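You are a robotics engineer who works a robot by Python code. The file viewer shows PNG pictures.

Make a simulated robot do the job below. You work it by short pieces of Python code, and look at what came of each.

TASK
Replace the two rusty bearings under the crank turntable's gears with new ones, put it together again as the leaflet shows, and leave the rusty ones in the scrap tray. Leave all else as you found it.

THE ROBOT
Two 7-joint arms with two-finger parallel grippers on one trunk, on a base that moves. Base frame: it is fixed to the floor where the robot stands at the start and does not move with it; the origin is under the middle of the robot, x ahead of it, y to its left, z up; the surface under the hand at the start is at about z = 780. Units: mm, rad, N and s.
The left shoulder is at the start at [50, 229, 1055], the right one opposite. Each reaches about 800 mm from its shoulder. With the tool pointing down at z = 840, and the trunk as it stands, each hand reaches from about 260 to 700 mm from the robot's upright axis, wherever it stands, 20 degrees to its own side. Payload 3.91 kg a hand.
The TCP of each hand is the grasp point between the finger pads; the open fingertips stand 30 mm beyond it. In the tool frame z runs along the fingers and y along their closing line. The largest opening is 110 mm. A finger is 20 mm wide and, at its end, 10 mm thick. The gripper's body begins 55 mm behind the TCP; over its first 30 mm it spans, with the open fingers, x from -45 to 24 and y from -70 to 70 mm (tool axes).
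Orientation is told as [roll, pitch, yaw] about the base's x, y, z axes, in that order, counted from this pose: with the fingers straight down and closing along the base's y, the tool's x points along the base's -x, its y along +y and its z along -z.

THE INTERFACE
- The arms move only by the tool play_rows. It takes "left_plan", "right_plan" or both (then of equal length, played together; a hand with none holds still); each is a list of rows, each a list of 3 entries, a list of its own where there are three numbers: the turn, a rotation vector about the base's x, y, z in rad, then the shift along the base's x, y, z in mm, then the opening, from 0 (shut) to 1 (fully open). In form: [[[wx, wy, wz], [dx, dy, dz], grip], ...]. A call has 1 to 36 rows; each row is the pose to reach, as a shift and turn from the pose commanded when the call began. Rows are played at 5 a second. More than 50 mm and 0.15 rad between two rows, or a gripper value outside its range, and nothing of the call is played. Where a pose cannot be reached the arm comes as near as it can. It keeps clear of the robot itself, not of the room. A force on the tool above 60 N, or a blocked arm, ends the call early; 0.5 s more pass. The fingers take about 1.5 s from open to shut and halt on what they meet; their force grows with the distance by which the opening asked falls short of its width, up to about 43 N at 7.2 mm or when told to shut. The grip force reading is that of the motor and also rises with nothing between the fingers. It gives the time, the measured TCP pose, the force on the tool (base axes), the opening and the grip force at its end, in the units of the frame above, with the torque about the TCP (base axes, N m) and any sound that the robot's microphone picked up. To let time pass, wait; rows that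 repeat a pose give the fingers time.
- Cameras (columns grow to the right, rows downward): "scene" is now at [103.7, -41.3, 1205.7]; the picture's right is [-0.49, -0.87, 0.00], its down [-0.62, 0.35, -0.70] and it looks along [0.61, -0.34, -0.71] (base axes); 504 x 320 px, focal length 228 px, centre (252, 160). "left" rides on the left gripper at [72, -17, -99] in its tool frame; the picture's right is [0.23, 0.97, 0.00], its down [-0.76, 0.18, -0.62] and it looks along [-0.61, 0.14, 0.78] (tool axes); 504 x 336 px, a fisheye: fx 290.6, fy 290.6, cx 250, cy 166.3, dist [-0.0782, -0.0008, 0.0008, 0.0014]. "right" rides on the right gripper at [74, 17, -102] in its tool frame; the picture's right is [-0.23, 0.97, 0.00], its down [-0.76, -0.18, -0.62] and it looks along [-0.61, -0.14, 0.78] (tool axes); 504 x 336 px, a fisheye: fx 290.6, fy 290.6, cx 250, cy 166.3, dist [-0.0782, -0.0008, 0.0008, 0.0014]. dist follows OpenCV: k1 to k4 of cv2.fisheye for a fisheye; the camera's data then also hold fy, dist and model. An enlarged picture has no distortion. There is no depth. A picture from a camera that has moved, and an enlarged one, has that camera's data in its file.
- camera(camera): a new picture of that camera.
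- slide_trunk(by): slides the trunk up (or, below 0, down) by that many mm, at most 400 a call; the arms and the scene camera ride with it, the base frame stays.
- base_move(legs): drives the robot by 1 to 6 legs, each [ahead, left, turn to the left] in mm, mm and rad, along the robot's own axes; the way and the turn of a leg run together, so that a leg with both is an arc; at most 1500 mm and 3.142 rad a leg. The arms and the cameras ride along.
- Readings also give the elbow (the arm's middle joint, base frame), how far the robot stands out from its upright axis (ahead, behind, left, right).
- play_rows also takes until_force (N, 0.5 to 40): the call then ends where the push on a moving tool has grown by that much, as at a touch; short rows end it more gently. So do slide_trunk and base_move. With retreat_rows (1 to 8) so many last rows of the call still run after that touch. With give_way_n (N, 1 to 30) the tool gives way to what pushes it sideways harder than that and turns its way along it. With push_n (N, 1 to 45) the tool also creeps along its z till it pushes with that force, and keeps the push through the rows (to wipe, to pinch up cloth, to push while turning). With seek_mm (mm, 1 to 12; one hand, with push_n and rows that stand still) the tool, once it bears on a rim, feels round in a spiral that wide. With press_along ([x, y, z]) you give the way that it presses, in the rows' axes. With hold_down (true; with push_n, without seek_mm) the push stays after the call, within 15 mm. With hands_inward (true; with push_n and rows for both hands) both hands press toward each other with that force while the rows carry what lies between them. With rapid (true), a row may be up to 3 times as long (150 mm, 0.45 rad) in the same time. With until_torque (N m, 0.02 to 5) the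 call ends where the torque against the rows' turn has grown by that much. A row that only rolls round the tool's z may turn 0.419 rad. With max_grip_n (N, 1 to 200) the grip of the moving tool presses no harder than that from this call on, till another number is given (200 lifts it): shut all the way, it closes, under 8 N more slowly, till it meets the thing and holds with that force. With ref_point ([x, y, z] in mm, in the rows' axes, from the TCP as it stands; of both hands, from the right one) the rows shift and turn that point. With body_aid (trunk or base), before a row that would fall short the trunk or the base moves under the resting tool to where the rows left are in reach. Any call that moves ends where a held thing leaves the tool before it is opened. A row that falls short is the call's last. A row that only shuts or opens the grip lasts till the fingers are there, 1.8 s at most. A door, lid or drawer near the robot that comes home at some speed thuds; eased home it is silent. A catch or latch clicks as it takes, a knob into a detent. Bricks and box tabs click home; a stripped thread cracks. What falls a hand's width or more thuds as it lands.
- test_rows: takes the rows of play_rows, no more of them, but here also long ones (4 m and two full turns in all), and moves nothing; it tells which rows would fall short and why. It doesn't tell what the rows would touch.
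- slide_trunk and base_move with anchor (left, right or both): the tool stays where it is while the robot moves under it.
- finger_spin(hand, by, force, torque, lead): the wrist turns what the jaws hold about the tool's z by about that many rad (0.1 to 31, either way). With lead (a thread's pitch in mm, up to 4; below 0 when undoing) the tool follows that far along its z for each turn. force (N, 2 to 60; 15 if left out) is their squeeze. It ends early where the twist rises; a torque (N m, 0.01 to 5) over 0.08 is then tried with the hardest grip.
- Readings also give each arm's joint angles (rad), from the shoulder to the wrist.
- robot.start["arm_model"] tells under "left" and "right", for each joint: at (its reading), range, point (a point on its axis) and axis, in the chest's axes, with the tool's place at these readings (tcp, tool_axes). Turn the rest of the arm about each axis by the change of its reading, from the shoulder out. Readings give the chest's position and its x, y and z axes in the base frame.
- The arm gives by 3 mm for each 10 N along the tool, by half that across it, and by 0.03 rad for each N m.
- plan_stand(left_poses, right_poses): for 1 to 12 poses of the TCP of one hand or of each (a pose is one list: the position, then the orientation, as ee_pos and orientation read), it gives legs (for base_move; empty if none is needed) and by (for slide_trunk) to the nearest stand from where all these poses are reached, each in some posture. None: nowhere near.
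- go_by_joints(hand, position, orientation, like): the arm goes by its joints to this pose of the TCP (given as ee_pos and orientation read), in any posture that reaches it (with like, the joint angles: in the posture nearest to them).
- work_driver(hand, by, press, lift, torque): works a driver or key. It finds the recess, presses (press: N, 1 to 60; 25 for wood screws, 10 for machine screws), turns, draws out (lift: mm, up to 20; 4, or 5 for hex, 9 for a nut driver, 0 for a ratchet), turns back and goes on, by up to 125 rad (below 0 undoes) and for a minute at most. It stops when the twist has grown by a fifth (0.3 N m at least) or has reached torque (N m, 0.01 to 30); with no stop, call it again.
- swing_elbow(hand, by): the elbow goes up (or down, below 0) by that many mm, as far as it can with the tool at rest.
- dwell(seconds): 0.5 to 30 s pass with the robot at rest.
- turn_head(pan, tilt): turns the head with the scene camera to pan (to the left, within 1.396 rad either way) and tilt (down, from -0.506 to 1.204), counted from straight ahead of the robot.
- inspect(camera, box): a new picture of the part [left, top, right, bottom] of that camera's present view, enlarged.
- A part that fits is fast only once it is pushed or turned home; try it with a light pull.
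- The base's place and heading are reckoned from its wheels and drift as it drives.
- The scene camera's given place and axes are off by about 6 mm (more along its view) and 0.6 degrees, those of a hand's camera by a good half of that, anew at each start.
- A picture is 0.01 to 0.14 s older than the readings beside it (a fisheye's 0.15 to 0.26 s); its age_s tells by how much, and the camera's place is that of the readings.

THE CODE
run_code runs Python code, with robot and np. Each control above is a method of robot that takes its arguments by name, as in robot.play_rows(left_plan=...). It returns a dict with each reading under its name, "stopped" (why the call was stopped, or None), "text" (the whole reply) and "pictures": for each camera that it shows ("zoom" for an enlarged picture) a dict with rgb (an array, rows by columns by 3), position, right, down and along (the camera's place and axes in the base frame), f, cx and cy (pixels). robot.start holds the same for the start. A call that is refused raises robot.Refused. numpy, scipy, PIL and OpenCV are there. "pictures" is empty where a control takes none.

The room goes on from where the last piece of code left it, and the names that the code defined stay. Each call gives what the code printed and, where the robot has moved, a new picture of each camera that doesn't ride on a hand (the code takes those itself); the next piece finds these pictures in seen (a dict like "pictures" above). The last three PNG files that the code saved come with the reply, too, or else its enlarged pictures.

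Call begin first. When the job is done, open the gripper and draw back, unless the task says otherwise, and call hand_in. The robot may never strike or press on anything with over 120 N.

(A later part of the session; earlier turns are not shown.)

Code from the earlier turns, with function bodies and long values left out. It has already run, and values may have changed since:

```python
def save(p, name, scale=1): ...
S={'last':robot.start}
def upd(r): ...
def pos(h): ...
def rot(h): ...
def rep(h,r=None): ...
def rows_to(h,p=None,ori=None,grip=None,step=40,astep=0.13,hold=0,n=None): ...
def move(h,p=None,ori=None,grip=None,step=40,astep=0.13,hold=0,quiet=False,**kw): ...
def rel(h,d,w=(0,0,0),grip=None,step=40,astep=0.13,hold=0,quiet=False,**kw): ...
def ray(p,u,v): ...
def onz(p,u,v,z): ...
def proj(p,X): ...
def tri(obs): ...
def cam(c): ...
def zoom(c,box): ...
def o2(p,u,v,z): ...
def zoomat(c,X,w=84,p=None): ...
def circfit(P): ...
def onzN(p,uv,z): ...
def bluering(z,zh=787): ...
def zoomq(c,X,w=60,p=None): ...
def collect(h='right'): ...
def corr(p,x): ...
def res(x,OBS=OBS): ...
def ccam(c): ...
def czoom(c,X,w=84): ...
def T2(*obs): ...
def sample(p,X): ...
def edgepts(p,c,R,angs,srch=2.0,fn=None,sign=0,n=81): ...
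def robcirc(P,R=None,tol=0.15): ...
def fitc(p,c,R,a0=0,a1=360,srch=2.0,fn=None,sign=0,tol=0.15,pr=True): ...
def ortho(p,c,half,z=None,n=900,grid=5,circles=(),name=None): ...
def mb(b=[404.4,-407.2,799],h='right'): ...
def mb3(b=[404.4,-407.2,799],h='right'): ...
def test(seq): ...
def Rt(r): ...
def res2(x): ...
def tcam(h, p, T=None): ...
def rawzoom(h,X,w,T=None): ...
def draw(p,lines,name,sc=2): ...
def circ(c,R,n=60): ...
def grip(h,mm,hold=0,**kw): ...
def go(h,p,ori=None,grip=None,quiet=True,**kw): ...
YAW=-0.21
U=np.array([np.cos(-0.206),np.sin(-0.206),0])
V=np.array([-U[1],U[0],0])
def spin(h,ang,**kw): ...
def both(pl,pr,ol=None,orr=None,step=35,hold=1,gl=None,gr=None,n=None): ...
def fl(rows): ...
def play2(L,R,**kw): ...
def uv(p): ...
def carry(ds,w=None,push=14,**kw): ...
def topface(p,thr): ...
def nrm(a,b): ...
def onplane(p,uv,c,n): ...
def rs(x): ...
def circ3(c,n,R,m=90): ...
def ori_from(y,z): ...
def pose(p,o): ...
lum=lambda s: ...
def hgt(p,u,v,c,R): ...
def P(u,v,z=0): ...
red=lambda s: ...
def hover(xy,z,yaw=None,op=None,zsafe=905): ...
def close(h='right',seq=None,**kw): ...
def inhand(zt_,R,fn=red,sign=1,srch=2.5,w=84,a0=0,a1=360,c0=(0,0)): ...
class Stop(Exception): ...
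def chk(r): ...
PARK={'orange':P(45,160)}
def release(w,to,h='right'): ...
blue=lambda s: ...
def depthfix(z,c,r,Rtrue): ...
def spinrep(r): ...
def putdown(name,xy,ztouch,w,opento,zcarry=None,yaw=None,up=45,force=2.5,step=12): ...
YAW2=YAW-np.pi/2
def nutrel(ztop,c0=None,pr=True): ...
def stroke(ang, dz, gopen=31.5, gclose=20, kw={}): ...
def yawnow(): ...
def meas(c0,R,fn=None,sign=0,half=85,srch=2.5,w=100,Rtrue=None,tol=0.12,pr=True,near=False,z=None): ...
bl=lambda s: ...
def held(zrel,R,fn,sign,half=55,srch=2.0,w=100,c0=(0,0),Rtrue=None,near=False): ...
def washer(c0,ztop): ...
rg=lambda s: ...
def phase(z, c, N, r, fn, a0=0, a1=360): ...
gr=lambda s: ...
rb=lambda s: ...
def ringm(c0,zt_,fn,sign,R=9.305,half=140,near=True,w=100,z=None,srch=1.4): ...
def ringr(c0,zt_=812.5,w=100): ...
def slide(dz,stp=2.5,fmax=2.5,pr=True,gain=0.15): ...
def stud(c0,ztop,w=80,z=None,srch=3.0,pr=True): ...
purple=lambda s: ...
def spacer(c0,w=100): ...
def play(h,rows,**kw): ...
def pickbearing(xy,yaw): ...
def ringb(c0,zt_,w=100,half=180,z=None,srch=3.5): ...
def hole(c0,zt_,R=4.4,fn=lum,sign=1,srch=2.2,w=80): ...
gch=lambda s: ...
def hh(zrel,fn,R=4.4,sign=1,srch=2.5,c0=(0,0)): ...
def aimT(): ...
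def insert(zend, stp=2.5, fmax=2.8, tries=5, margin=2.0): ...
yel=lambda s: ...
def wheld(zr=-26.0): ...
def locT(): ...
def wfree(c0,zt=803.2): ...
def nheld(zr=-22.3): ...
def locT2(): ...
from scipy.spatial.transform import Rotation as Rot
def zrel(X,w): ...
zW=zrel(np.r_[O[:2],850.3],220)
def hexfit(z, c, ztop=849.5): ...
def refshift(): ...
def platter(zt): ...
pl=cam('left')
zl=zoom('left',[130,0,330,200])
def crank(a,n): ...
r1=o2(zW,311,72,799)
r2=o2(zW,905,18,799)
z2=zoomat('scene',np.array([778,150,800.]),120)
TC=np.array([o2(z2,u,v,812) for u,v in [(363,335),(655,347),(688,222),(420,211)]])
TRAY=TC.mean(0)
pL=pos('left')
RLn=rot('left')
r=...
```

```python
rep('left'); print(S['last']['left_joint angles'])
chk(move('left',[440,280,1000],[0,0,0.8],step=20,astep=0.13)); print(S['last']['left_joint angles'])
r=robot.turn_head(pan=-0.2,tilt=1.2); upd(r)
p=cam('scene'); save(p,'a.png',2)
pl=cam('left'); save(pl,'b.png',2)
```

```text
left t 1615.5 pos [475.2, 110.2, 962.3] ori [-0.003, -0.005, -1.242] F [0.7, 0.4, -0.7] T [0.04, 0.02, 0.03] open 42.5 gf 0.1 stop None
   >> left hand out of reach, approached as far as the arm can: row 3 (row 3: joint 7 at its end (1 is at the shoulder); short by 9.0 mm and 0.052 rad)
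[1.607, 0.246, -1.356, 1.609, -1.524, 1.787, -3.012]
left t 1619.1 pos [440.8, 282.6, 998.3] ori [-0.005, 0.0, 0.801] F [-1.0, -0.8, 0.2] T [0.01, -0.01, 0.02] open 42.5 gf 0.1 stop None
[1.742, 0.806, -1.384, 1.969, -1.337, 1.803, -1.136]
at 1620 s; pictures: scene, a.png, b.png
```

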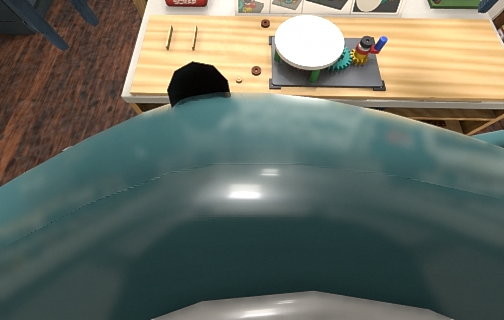

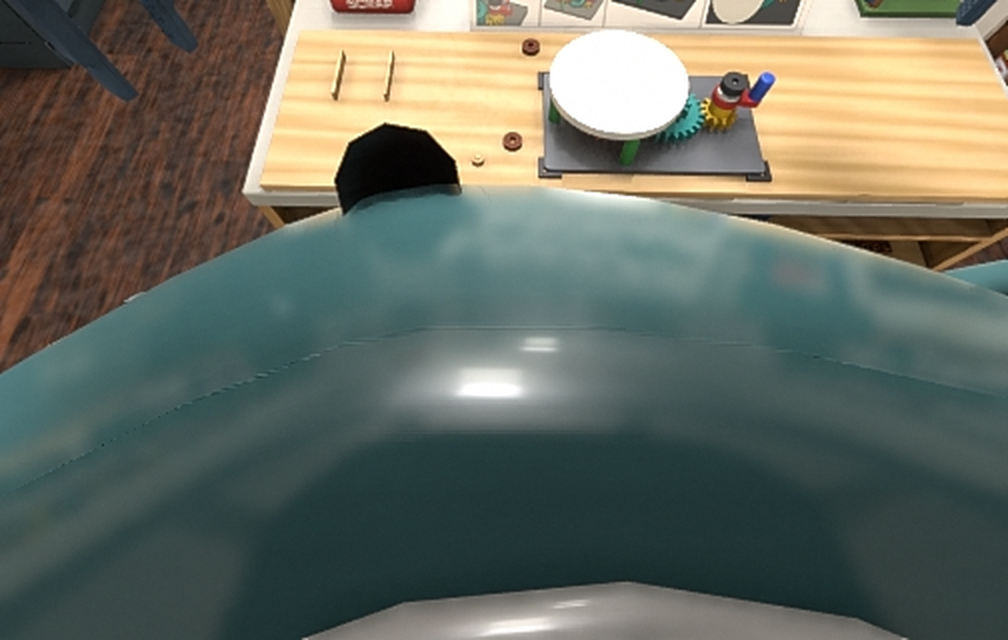

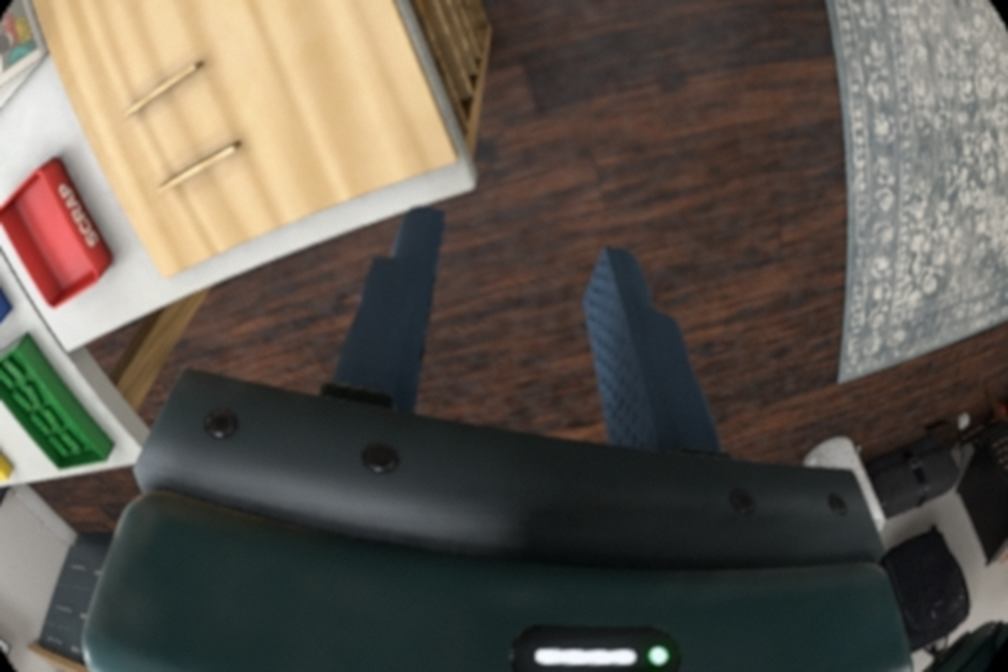

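```python
r=robot.turn_head(pan=0.25,tilt=0.65); upd(r)
r=robot.base_move(legs=[[0,0,-0.40]]); upd(r); print(r['stopped'],r['robot x, y, heading'],r['stands out']); rep('left'); rep('right')
pL=pos('left'); RLn=rot('left')
for yw in (YAW,0.5):
  for tl in (0,10,20,30):
    Ro=Rot.from_rotvec(-V*np.radians(tl))*Rot.from_euler('xyz',[0,0,yw]); w=(Ro*RLn.inv()).as_rotvec()
    rows=[[list(w),list(np.r_[TRAY[:2]-10*U[:2],zz]-pL),0.3] for zz in (880,815)]
    r=robot.test_rows(left_plan=rows); print(yw,tl,r['text'][:160].replace('\n',' | '))
```

```text
None [41.3, 109.1, -0.391] [455.0, 295.0, 502.0, 593.0]
left t 1623.5 pos [476.5, 116.8, 997.9] ori [-0.004, 0.002, 0.411] F [0.8, -0.1, 1.1] T [0.02, 0.01, 0.05] open 42.5 gf 0.1 stop None
right t 1623.5 pos [231.2, -359.1, 999.8] ori [-0.001, 0.0, -0.988] F [0.0, 0.1, 0.3] T [0.0, 0.03, 0.02] open 54.3 gf 0.0 stop None
-0.21 0 left hand would fall short: row 1, 2 (row 1: the arm is stretched; short by 12.0 mm and 0.017 rad; no clear posture reaches the last pose from here; it does wit
-0.21 10 every row is in reach
-0.21 20 every row is in reach
-0.21 30 every row is in reach
0.5 0 left hand would fall short: row 1, 2 (row 1: the arm is stretched; short by 12.0 mm and 0.0 rad; no clear posture reaches the last pose from here; it does with 
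0.5 10 every row is in reach
0.5 20 every row is in reach
0.5 30 every row is in reach
at 1623 s; pictures: scene
```

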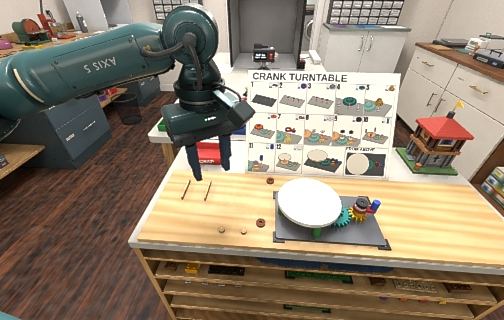

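```python
YL=YAW+np.pi/2
chk(move('left',[r1[0],r1[1]+8,930],[0,0,YL],step=20,astep=0.12,grip=42/110,quiet=True))
chk(move('left',[r1[0],r1[1]+4,885],[0,0,YL],step=10,hold=3))
pl=cam('left'); save(pl,'b.png',2)
zl=zoom('left',[170,20,330,180]); save(zl,'a.png',2)
print(proj(zl,r1)); print(S['last']['left_joint angles'])
```

```text
left t 1627.2 pos [486.2, 28.9, 885.5] ori [0.001, 0.004, 1.357] F [0.1, 0.8, 0.2] T [-0.01, 0.04, -0.01] open 42.5 gf 0.1 stop None
[[240.2  211.22]]
[1.583, 0.548, -1.573, 1.794, -1.559, 1.569, -0.147]
at 1627 s; pictures: scene, b.png, a.png
```

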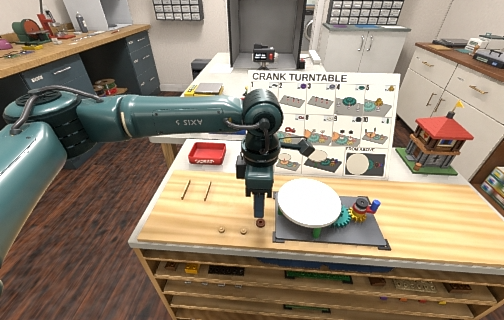

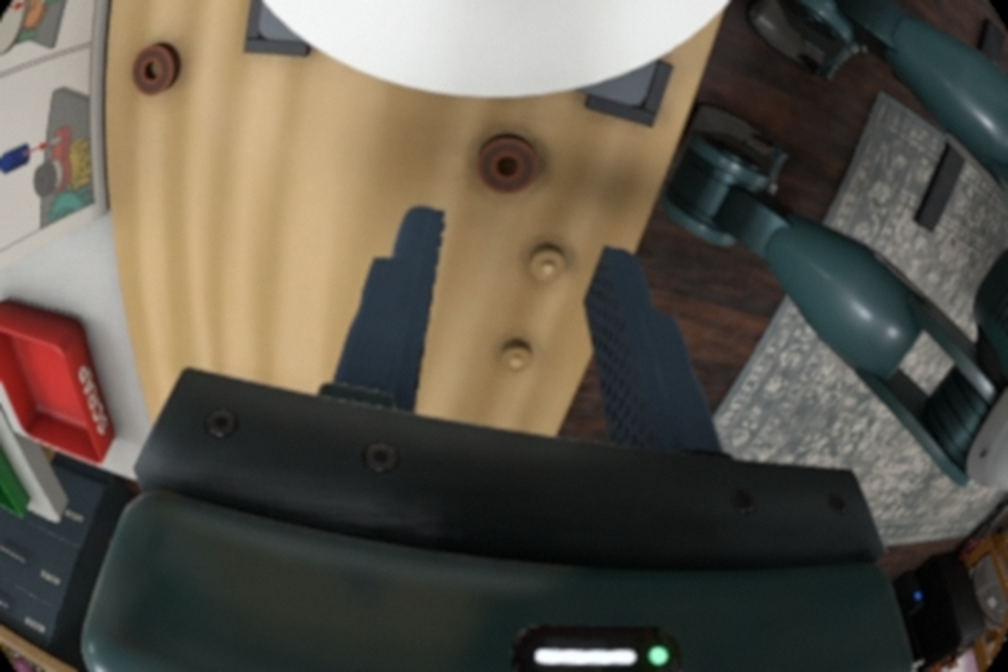

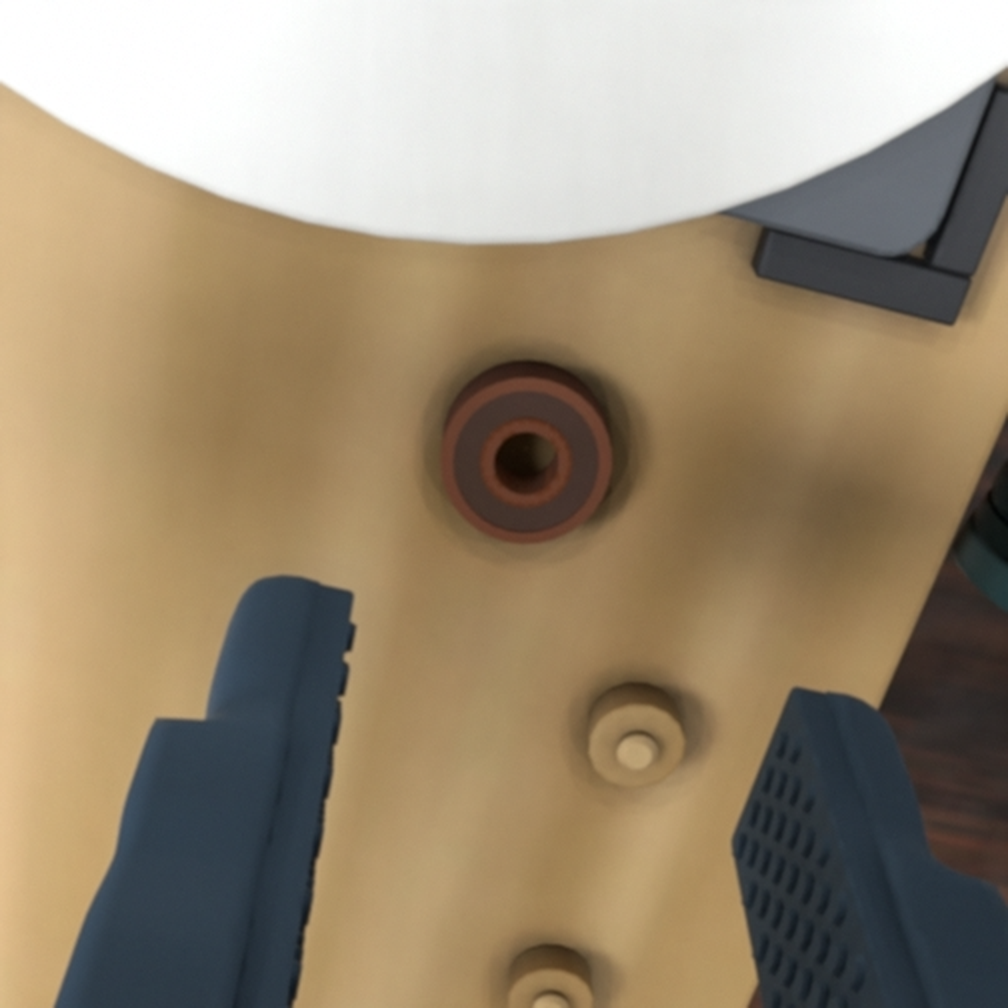

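```python
pL=pos('left'); RLm=Rt(rot('left'))
tips=[o2(zl,u,v,pL[2]-30) for u,v in [(353,592),(795,689),(733,845)]]
for q in tips: print(RLm.T@(q-pL))
b=o2(zl,526,461,799); print(b, RLm.T@(b-pL))
print(RLm.T@(zl['position']-pL))
```

```text
[  7.59 -14.37  30.02]
[ 7.21 27.86 30.06]
[-11.27  27.87  29.98]
[481.98  28.52 799.  ] [ 0.92  3.96 86.51]
[ 73.67 -15.91 -99.42]
at 1627 s; pictures: none, as the robot has not moved
```

```python
chk(move('left',[488.0,25.0,840],[0,0,YL],step=8,grip=36/110,hold=1,quiet=True))
r=rel('left',(0,0,823.8-pos('left')[2]),step=2,until_force=3)
rel('left',(0,0,0),hold=1,quiet=True)
zl=zoom('left',[190,60,330,200]); save(zl,'a.png',2)
```

```text
left t 1631.1 pos [487.3, 24.9, 824.2] ori [0.001, 0.001, 1.367] F [-0.3, -0.7, -0.3] T [0.01, 0.0, -0.01] open 35.6 gf 0.0 stop None
at 1632 s; pictures: scene, a.png
```

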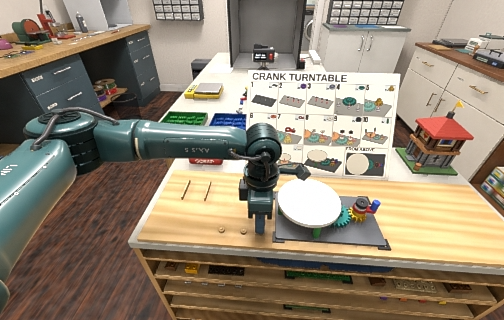

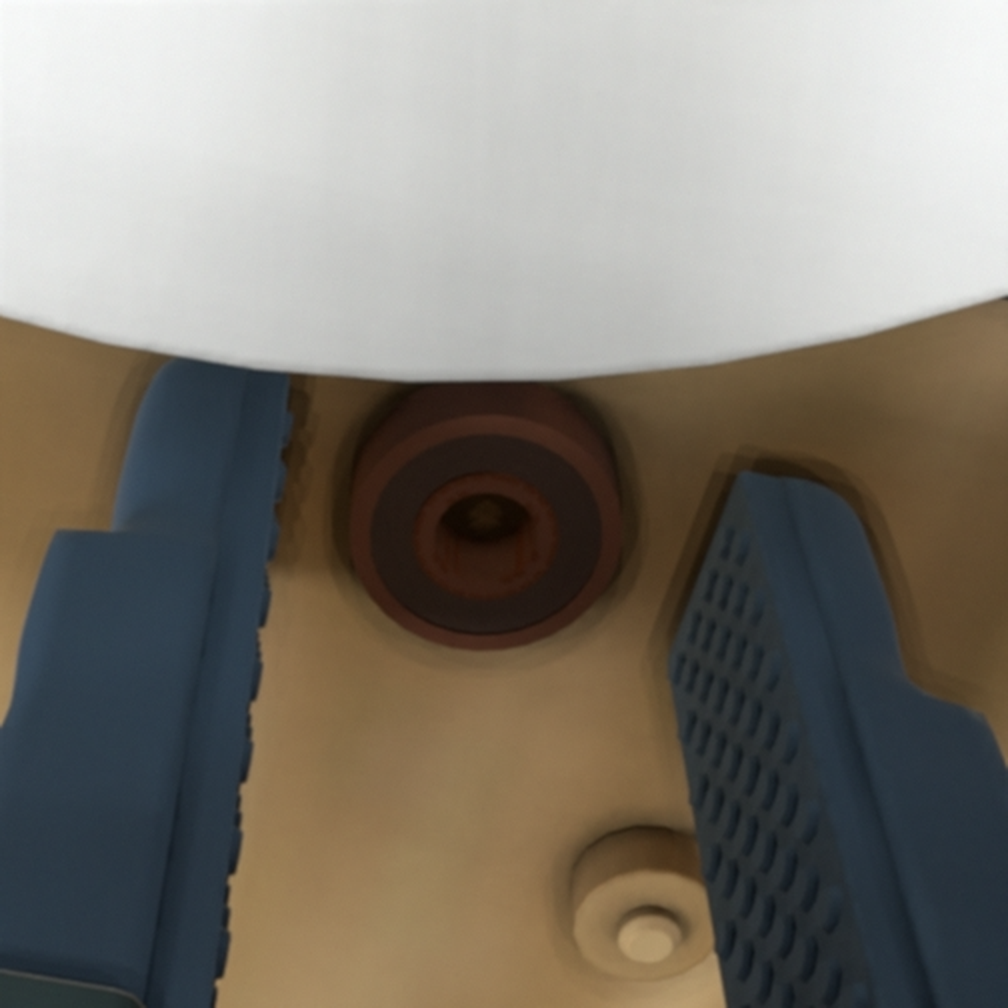

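```python
close('left',seq=[31,27,24,21])
chk(rel('left',(0,0,12),step=2.5,hold=2))
zl=zoom('left',[190,60,330,200]); save(zl,'a.png',2)
if 18<S['last']['left_opening']<23:
    chk(rel('left',(5,20,80),step=10,quiet=True))
    chk(move('left',[600,150,925],[0,0,0.4],step=15,astep=0.1,quiet=True))
    RoT=Rot.from_rotvec(-V*np.radians(12))*Rot.from_euler('xyz',[0,0,YAW]); euT=RoT.as_euler('xyz')
    chk(move('left',np.r_[TRAY[:2]-10*U[:2]+15*V[:2],890],euT,step=12,astep=0.08,hold=3))
    pl=cam('left'); save(pl,'b.png',2)
    zl=zoom('left',[130,0,390,260]); save(zl,'c.png',2)
```

```text
left t 1633.8 pos [488.2, 24.0, 825.0] ori [0.001, -0.005, 1.367] F [-0.9, 0.1, 0.0] T [-0.01, -0.04, -0.02] open 20.7 gf 41.8 stop None
   mean [0.04, -0.26, 0.11]
left t 1635.3 pos [487.7, 25.3, 836.3] ori [0.003, -0.005, 1.367] F [0.5, 0.6, -0.4] T [0.01, 0.04, 0.02] open 20.7 gf 42.2 stop None
left t 1644.0 pos [778.7, 152.4, 889.4] ori [0.008, -0.209, -0.212] F [-0.8, 0.3, 0.2] T [-0.01, -0.01, 0.01] open 20.6 gf 42.5 stop None
at 1644 s; pictures: scene, a.png, b.png, c.png
```

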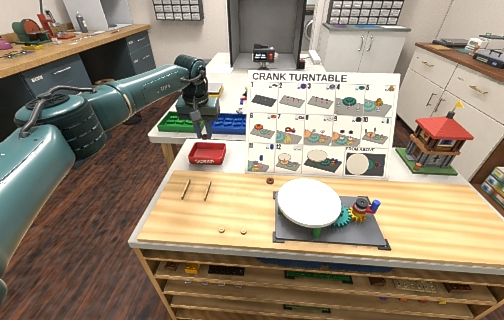

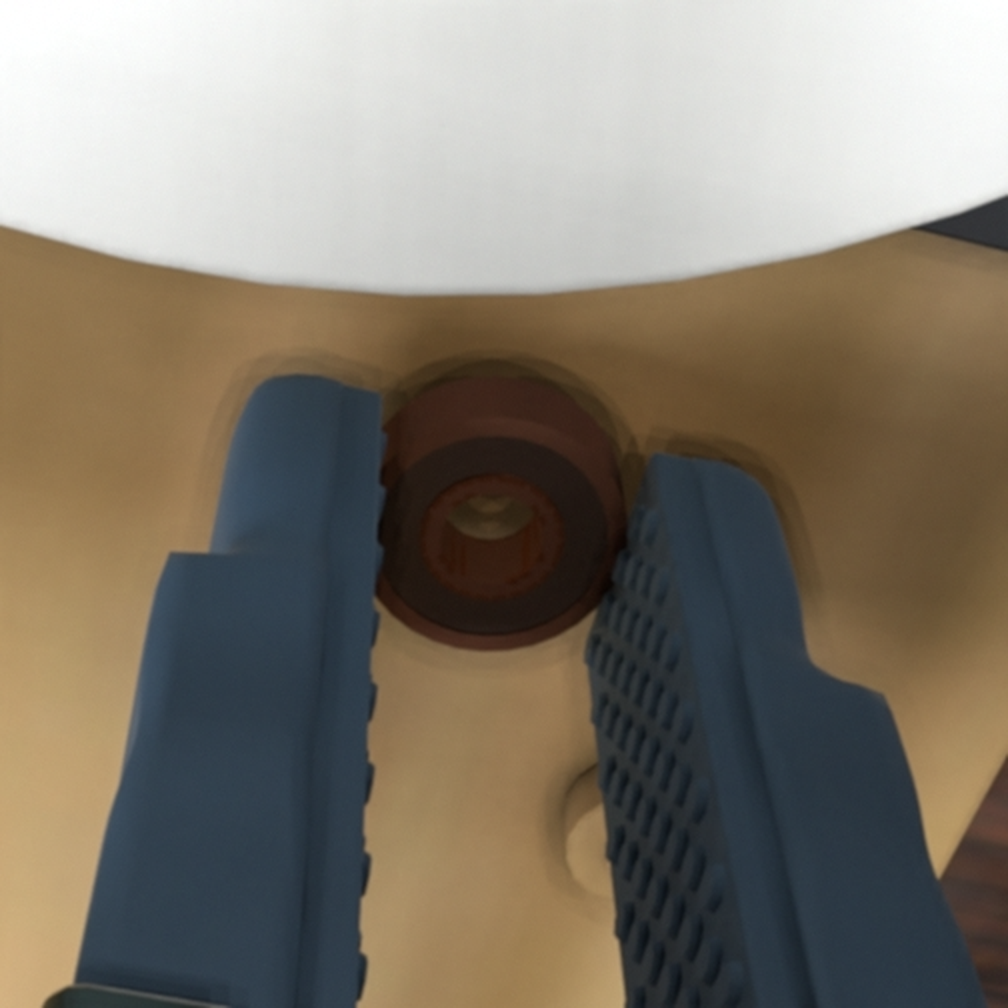

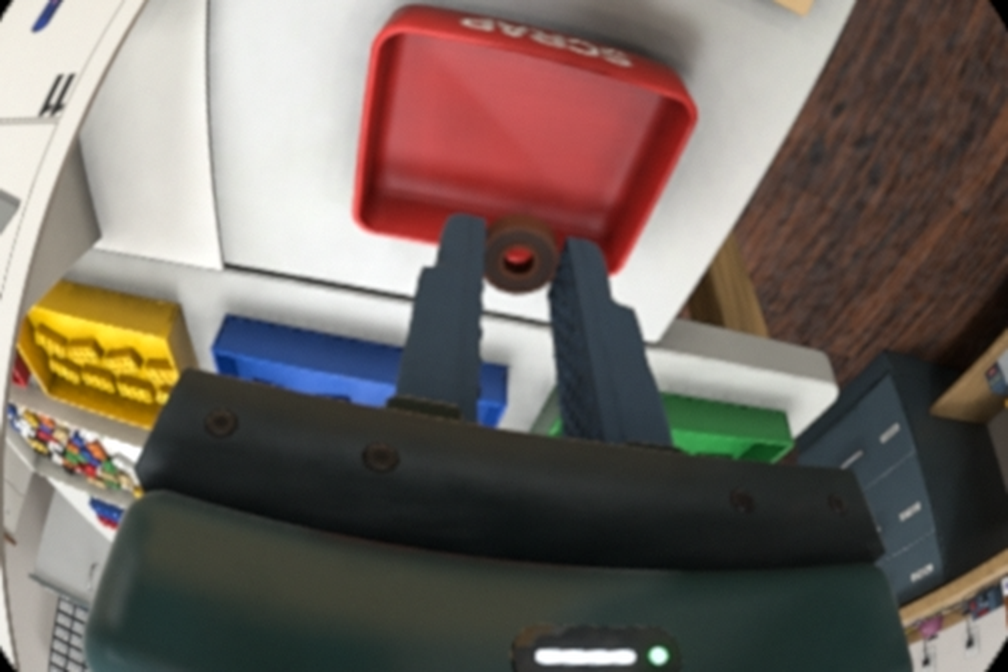

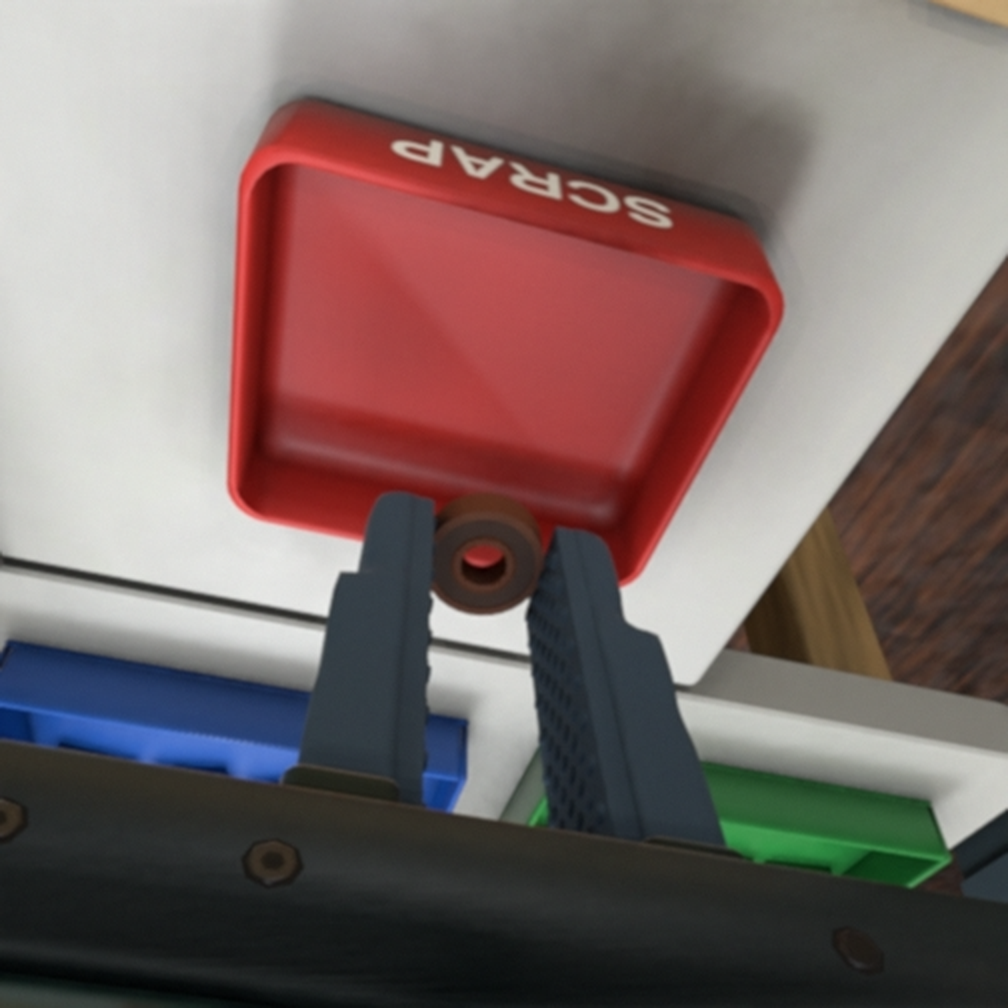

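```python
pL=pos('left'); RLm=Rt(rot('left')); zb=(pL+RLm[:,2]*25)[2]
bb=o2(zl,486,560,zb); print(bb, RLm.T@(bb-pL))
for u,v in [(245,150),(785,285),(632,590),(228,510)]:
    q=o2(zl,u,v,812)-bb; print('u %.1f v %.1f'%(q@U,q@V))
```

```text
[784.57 156.94 864.94] [ 0.39  5.47 24.96]
u -32.7 v -51.4
u -33.3 v 47.7
u 48.4 v 50.3
u 48.1 v -52.6
at 1644 s; pictures: none, as the robot has not moved
```

```python
P1=pL+22*U; 
RoT=Rot.from_rotvec(-V*np.radians(17))*Rot.from_euler('xyz',[0,0,YAW]); euT=RoT.as_euler('xyz'); P1=P1-2*U
w=(RoT*rot('left').inv()).as_rotvec()
r=robot.test_rows(left_plan=[[list(w),list(np.r_[P1[:2],zz]-pL),0.0] for zz in (880,812)]); print(r['text'][:200])
if 'every row' in r['text']:
    chk(move('left',np.r_[P1[:2],865],euT,step=8,astep=0.05,hold=1,quiet=True))
    r=rel('left',(0,0,-38),step=3,until_force=3)
    if not r['stopped']:
        r=rel('left',(0,0,-20),step=0.8,until_force=2.5)
    rel('left',(0,0,0),hold=1,quiet=True)
    zl=zoom('left',[130,0,390,260]); save(zl,'c.png',2)
```

```text
every row is in reach
left t 1648.2 pos [799.0, 149.3, 829.8] ori [-0.004, -0.295, -0.211] F [0.6, -1.1, 0.1] T [-0.02, 0.0, -0.01] open 20.6 gf 41.9 stop None
left t 1651.7 pos [799.6, 148.7, 818.2] ori [-0.004, -0.295, -0.211] F [-1.0, 0.0, 0.0] T [0.0, 0.05, 0.0] open 20.6 gf 42.0 stop stopped in row 15 (left hand): the force on the tool changed by as much as was asked; the commanded pose now lies on the row's line, as far along as the tool got
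at 1652 s; pictures: scene, c.png
```

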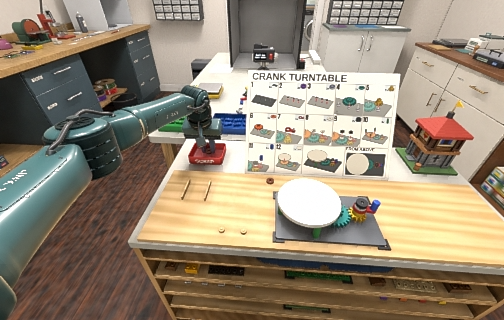

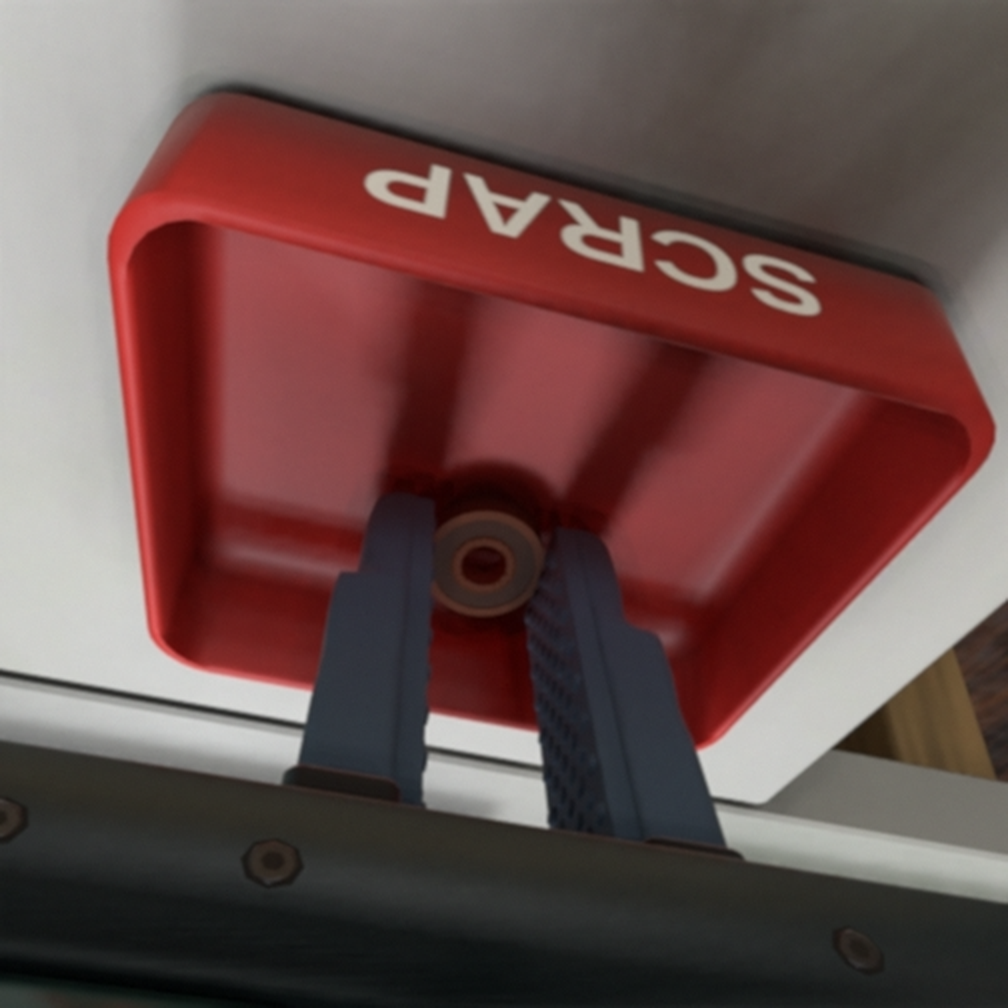

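```python
release(22,30,'left')
chk(rel('left',(-8,2,70),step=6,hold=2))
zl=zoom('left',[130,0,390,260]); save(zl,'c.png',2)
chk(move('left',[640,170,930],[0,0,YAW],step=15,astep=0.08,grip=38/110,quiet=True))
chk(move('left',[575,20,930],[0,0,YAW],step=15,astep=0.08,quiet=True))
chk(move('left',[r2[0]-2,r2[1]+1,915],[0,0,YAW],step=10,quiet=True,until_force=5))
chk(move('left',[r2[0]-2,r2[1]+1,862],[0,0,YAW],step=6,hold=3,until_force=5))
zl=zoom('left',[170,20,330,180]); save(zl,'a.png',2)
pl=cam('left'); save(pl,'b.png',2)
```

```text
left t 1653.5 pos [799.7, 149.1, 818.2] ori [-0.004, -0.295, -0.21] F [-1.3, 0.5, 0.2] T [-0.02, -0.01, 0.0] open 30.0 gf 0.1 stop None
left t 1656.4 pos [793.6, 152.9, 888.7] ori [-0.004, -0.295, -0.21] F [0.7, -0.4, -0.7] T [0.0, -0.02, -0.02] open 30.0 gf 0.1 stop None
left t 1667.7 pos [625.0, -25.3, 862.7] ori [-0.004, -0.001, -0.211] F [0.5, -0.2, -0.5] T [-0.01, 0.0, 0.01] open 38.4 gf 0.0 stop None
at 1668 s; pictures: scene, c.png, a.png, b.png
```

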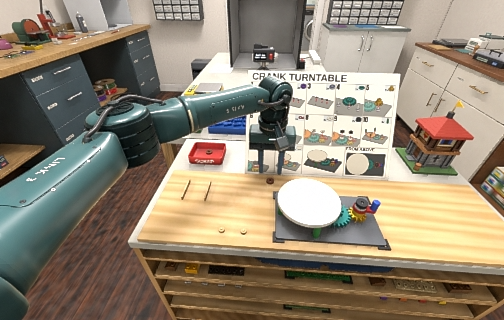

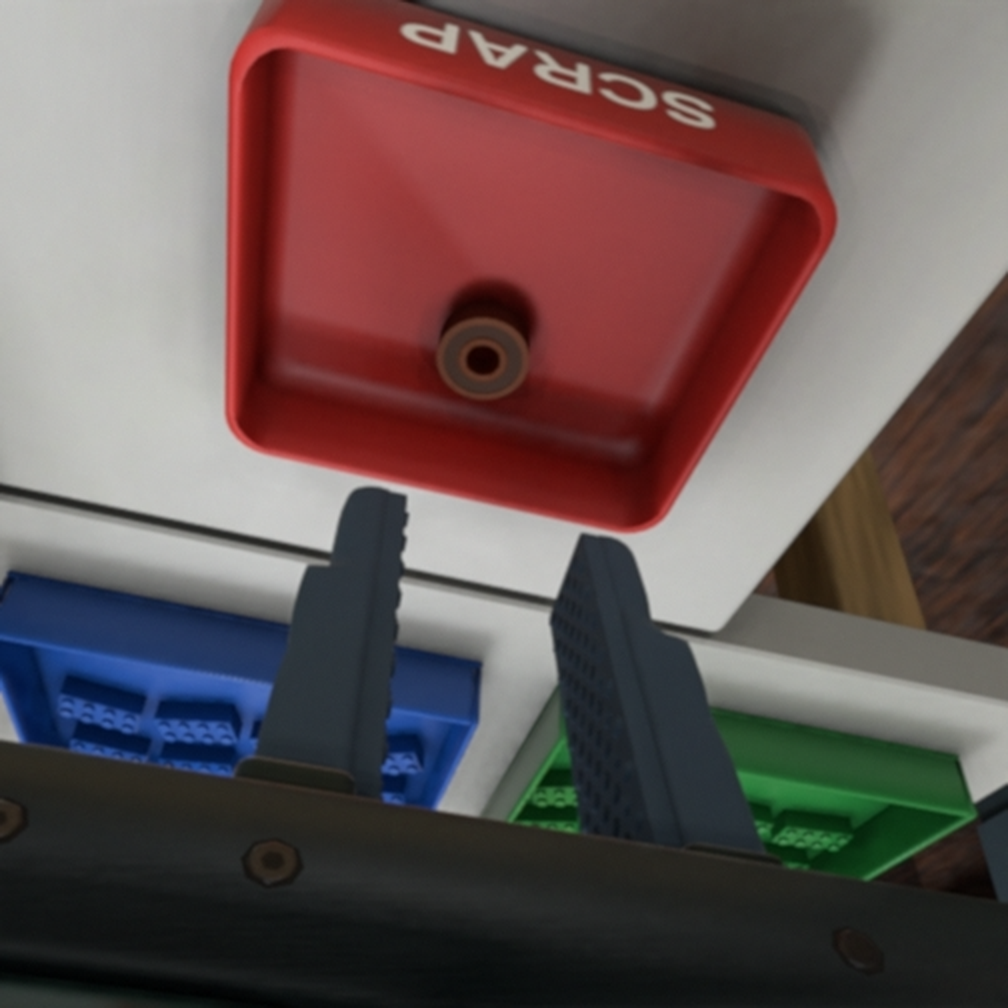

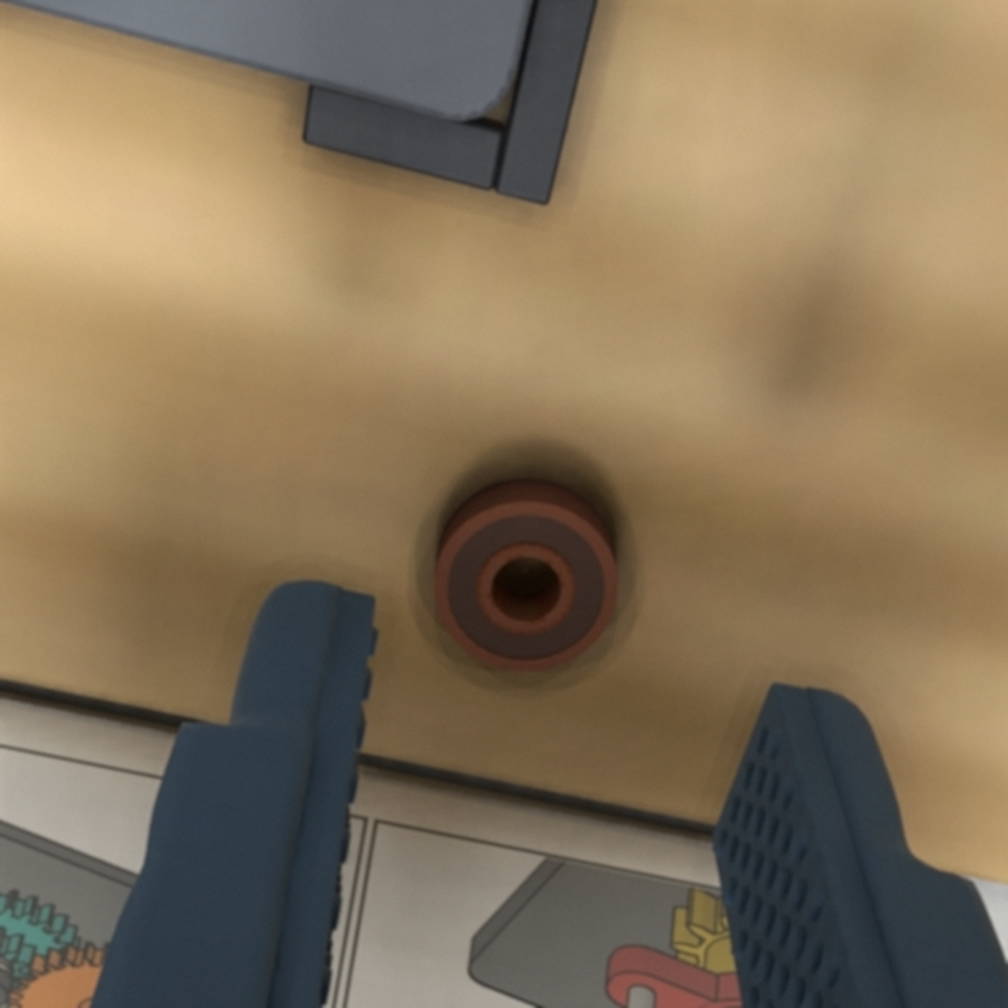

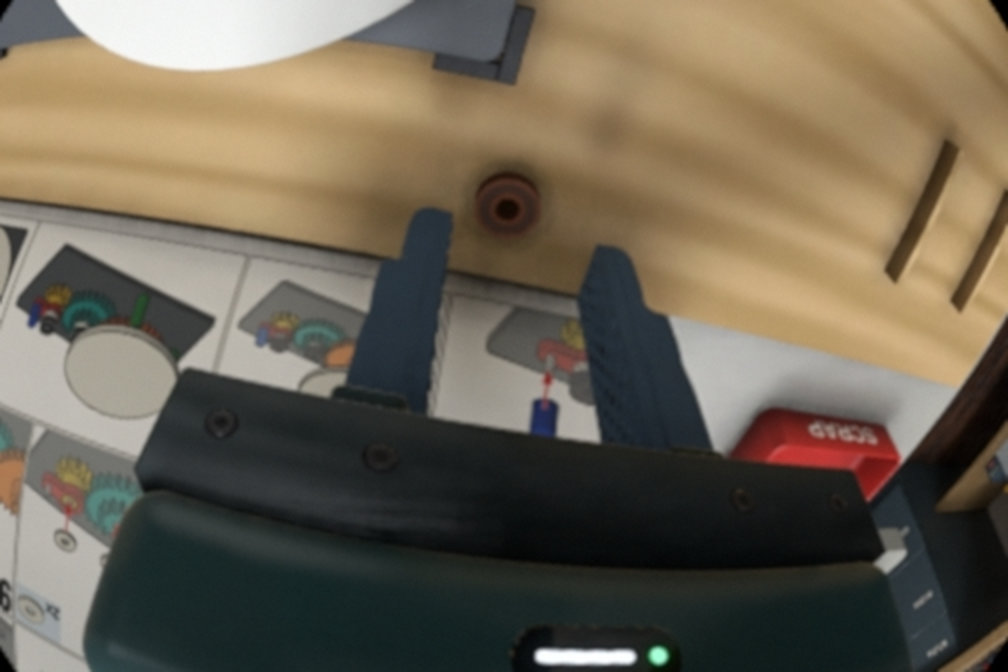

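```python
pL=pos('left'); RLm=Rt(rot('left'))
b=o2(zl,526,588,799); dt=RLm.T@(b-pL)-np.array([-1.0,6.2,0]); print(b,dt)
d=RLm@np.r_[dt[:2],0]; print(d)
chk(rel('left',(d[0],d[1],-22),step=6,hold=1,grip=36/110,until_force=4))
r=rel('left',(0,0,823.8-pos('left')[2]),step=2,until_force=3)
rel('left',(0,0,0),hold=1,quiet=True)
zl=zoom('left',[190,60,330,200]); save(zl,'a.png',2)
```

```text
[631.14 -21.9  799.  ] [-4.23 -1.34 63.69]
[ 3.86 -2.19  0.01]
left t 1669.0 pos [629.6, -27.3, 842.1] ori [-0.004, 0.001, -0.211] F [-0.1, 0.0, 0.8] T [0.0, -0.03, 0.0] open 35.9 gf 0.1 stop None
left t 1671.4 pos [630.5, -28.1, 821.4] ori [-0.004, 0.001, -0.211] F [0.7, -0.2, -0.2] T [-0.01, -0.02, 0.0] open 35.9 gf 0.0 stop None
at 1672 s; pictures: scene, a.png
```

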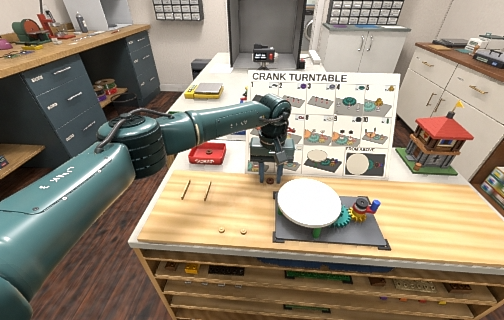

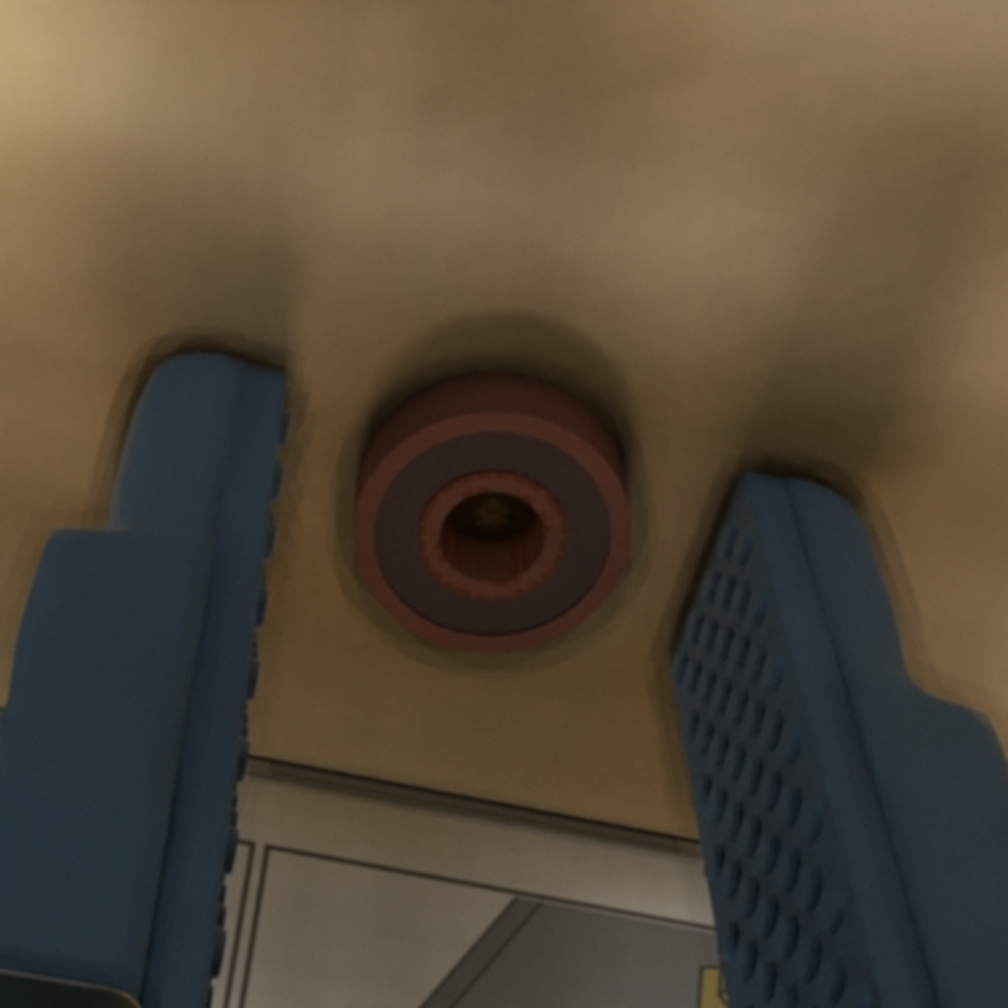

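```python
close('left',seq=[31,27,24,21])
chk(rel('left',(0,0,12),step=2.5,hold=2))
if 18<S['last']['left_opening']<23:
    chk(rel('left',(-12,3,85),step=10,quiet=True))
    chk(move('left',[580,30,930],[0,0,YAW],step=15,quiet=True))
    chk(move('left',[640,175,925],[0,0,YAW],step=15,quiet=True))
    RoT=Rot.from_rotvec(-V*np.radians(10))*Rot.from_euler('xyz',[0,0,YAW]); euT=RoT.as_euler('xyz')
    P2=np.array([799.5,149.0,0])-26*U
    chk(move('left',np.r_[P2[:2],880],euT,step=12,astep=0.08,hold=3))
    zl=zoom('left',[130,0,390,260]); save(zl,'c.png',2)
```

```text
left t 1673.9 pos [630.5, -28.2, 821.5] ori [-0.004, -0.001, -0.211] F [-0.4, 0.2, -0.6] T [-0.01, 0.0, 0.0] open 20.3 gf 41.6 stop None
   mean [-0.15, 0.0, -0.06]
left t 1675.4 pos [630.5, -26.7, 833.8] ori [-0.004, 0.001, -0.211] F [0.0, -0.5, -0.2] T [-0.01, 0.01, 0.02] open 20.3 gf 41.4 stop None
left t 1684.7 pos [774.1, 152.7, 880.5] ori [-0.003, -0.177, -0.212] F [0.3, -0.1, -0.6] T [0.0, -0.01, -0.01] open 20.3 gf 41.1 stop None
at 1685 s; pictures: scene, c.png
```

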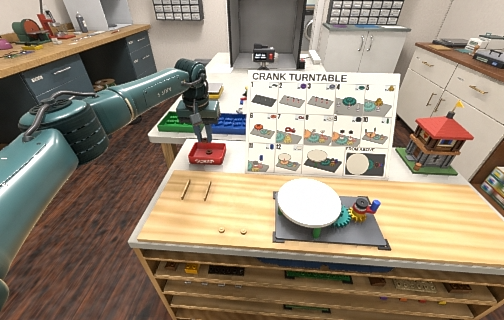

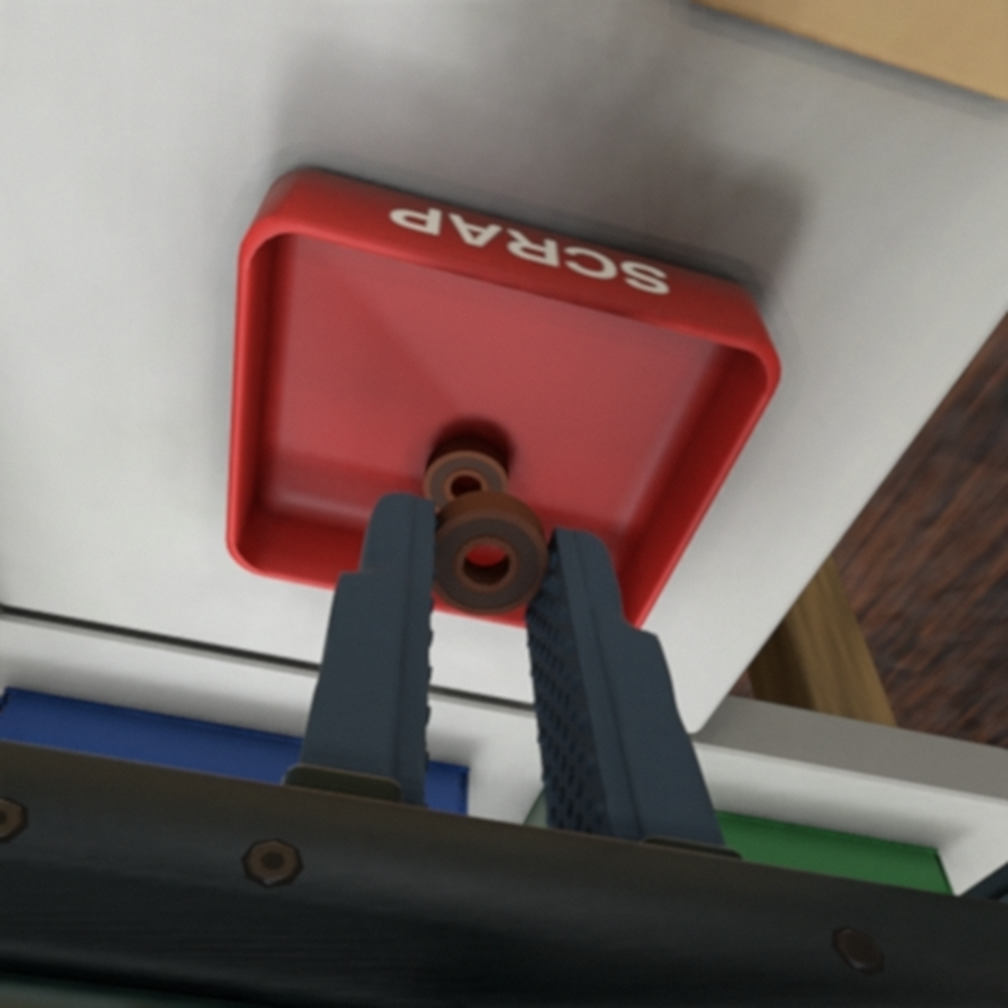

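```python
pL=pos('left'); RLm=Rt(rot('left')); zb=(pL+RLm[:,2]*25)[2]
bb=o2(zl,487,560,zb)
q1=o2(zl,466,486,792)-bb; qw=o2(zl,510,288,812)-bb; print('first',q1@U,q1@V,'near wall',qw@U)
if q1@U>25 and qw@U<-19:
    r=rel('left',(0,0,-50),step=3,until_force=3)
    if not r['stopped']:
        r=rel('left',(0,0,-20),step=0.8,until_force=2.5)
    if pos('left')[2]<822:
        release(22,30,'left')
        chk(rel('left',(0,0,70),step=6,hold=2))
    zl=zoom('left',[130,0,390,260]); save(zl,'c.png',2)
```

```text
first 32.262643157068055 1.6808785594113822 near wall -26.193589372168802
left t 1688.5 pos [773.8, 152.4, 830.2] ori [-0.003, -0.177, -0.212] F [0.2, 0.2, 0.4] T [0.01, 0.02, 0.0] open 20.3 gf 41.4 stop None
left t 1693.0 pos [773.1, 152.1, 816.8] ori [-0.003, -0.177, -0.212] F [-0.5, -0.4, 0.2] T [0.01, 0.04, 0.04] open 20.3 gf 41.3 stop stopped in row 20 (left hand): the force on the tool changed by as much as was asked; the commanded pose now lies on the row's line, as far along as the tool got
left t 1694.2 pos [773.2, 151.5, 815.7] ori [-0.003, -0.177, -0.214] F [0.6, -0.5, -0.2] T [0.01, 0.01, 0.01] open 29.9 gf 0.1 stop None
left t 1697.1 pos [772.7, 153.3, 885.3] ori [-0.003, -0.177, -0.212] F [1.1, -0.4, -0.7] T [0.01, -0.02, 0.0] open 29.9 gf 0.1 stop None
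at 1697 s; pictures: scene, c.png
```

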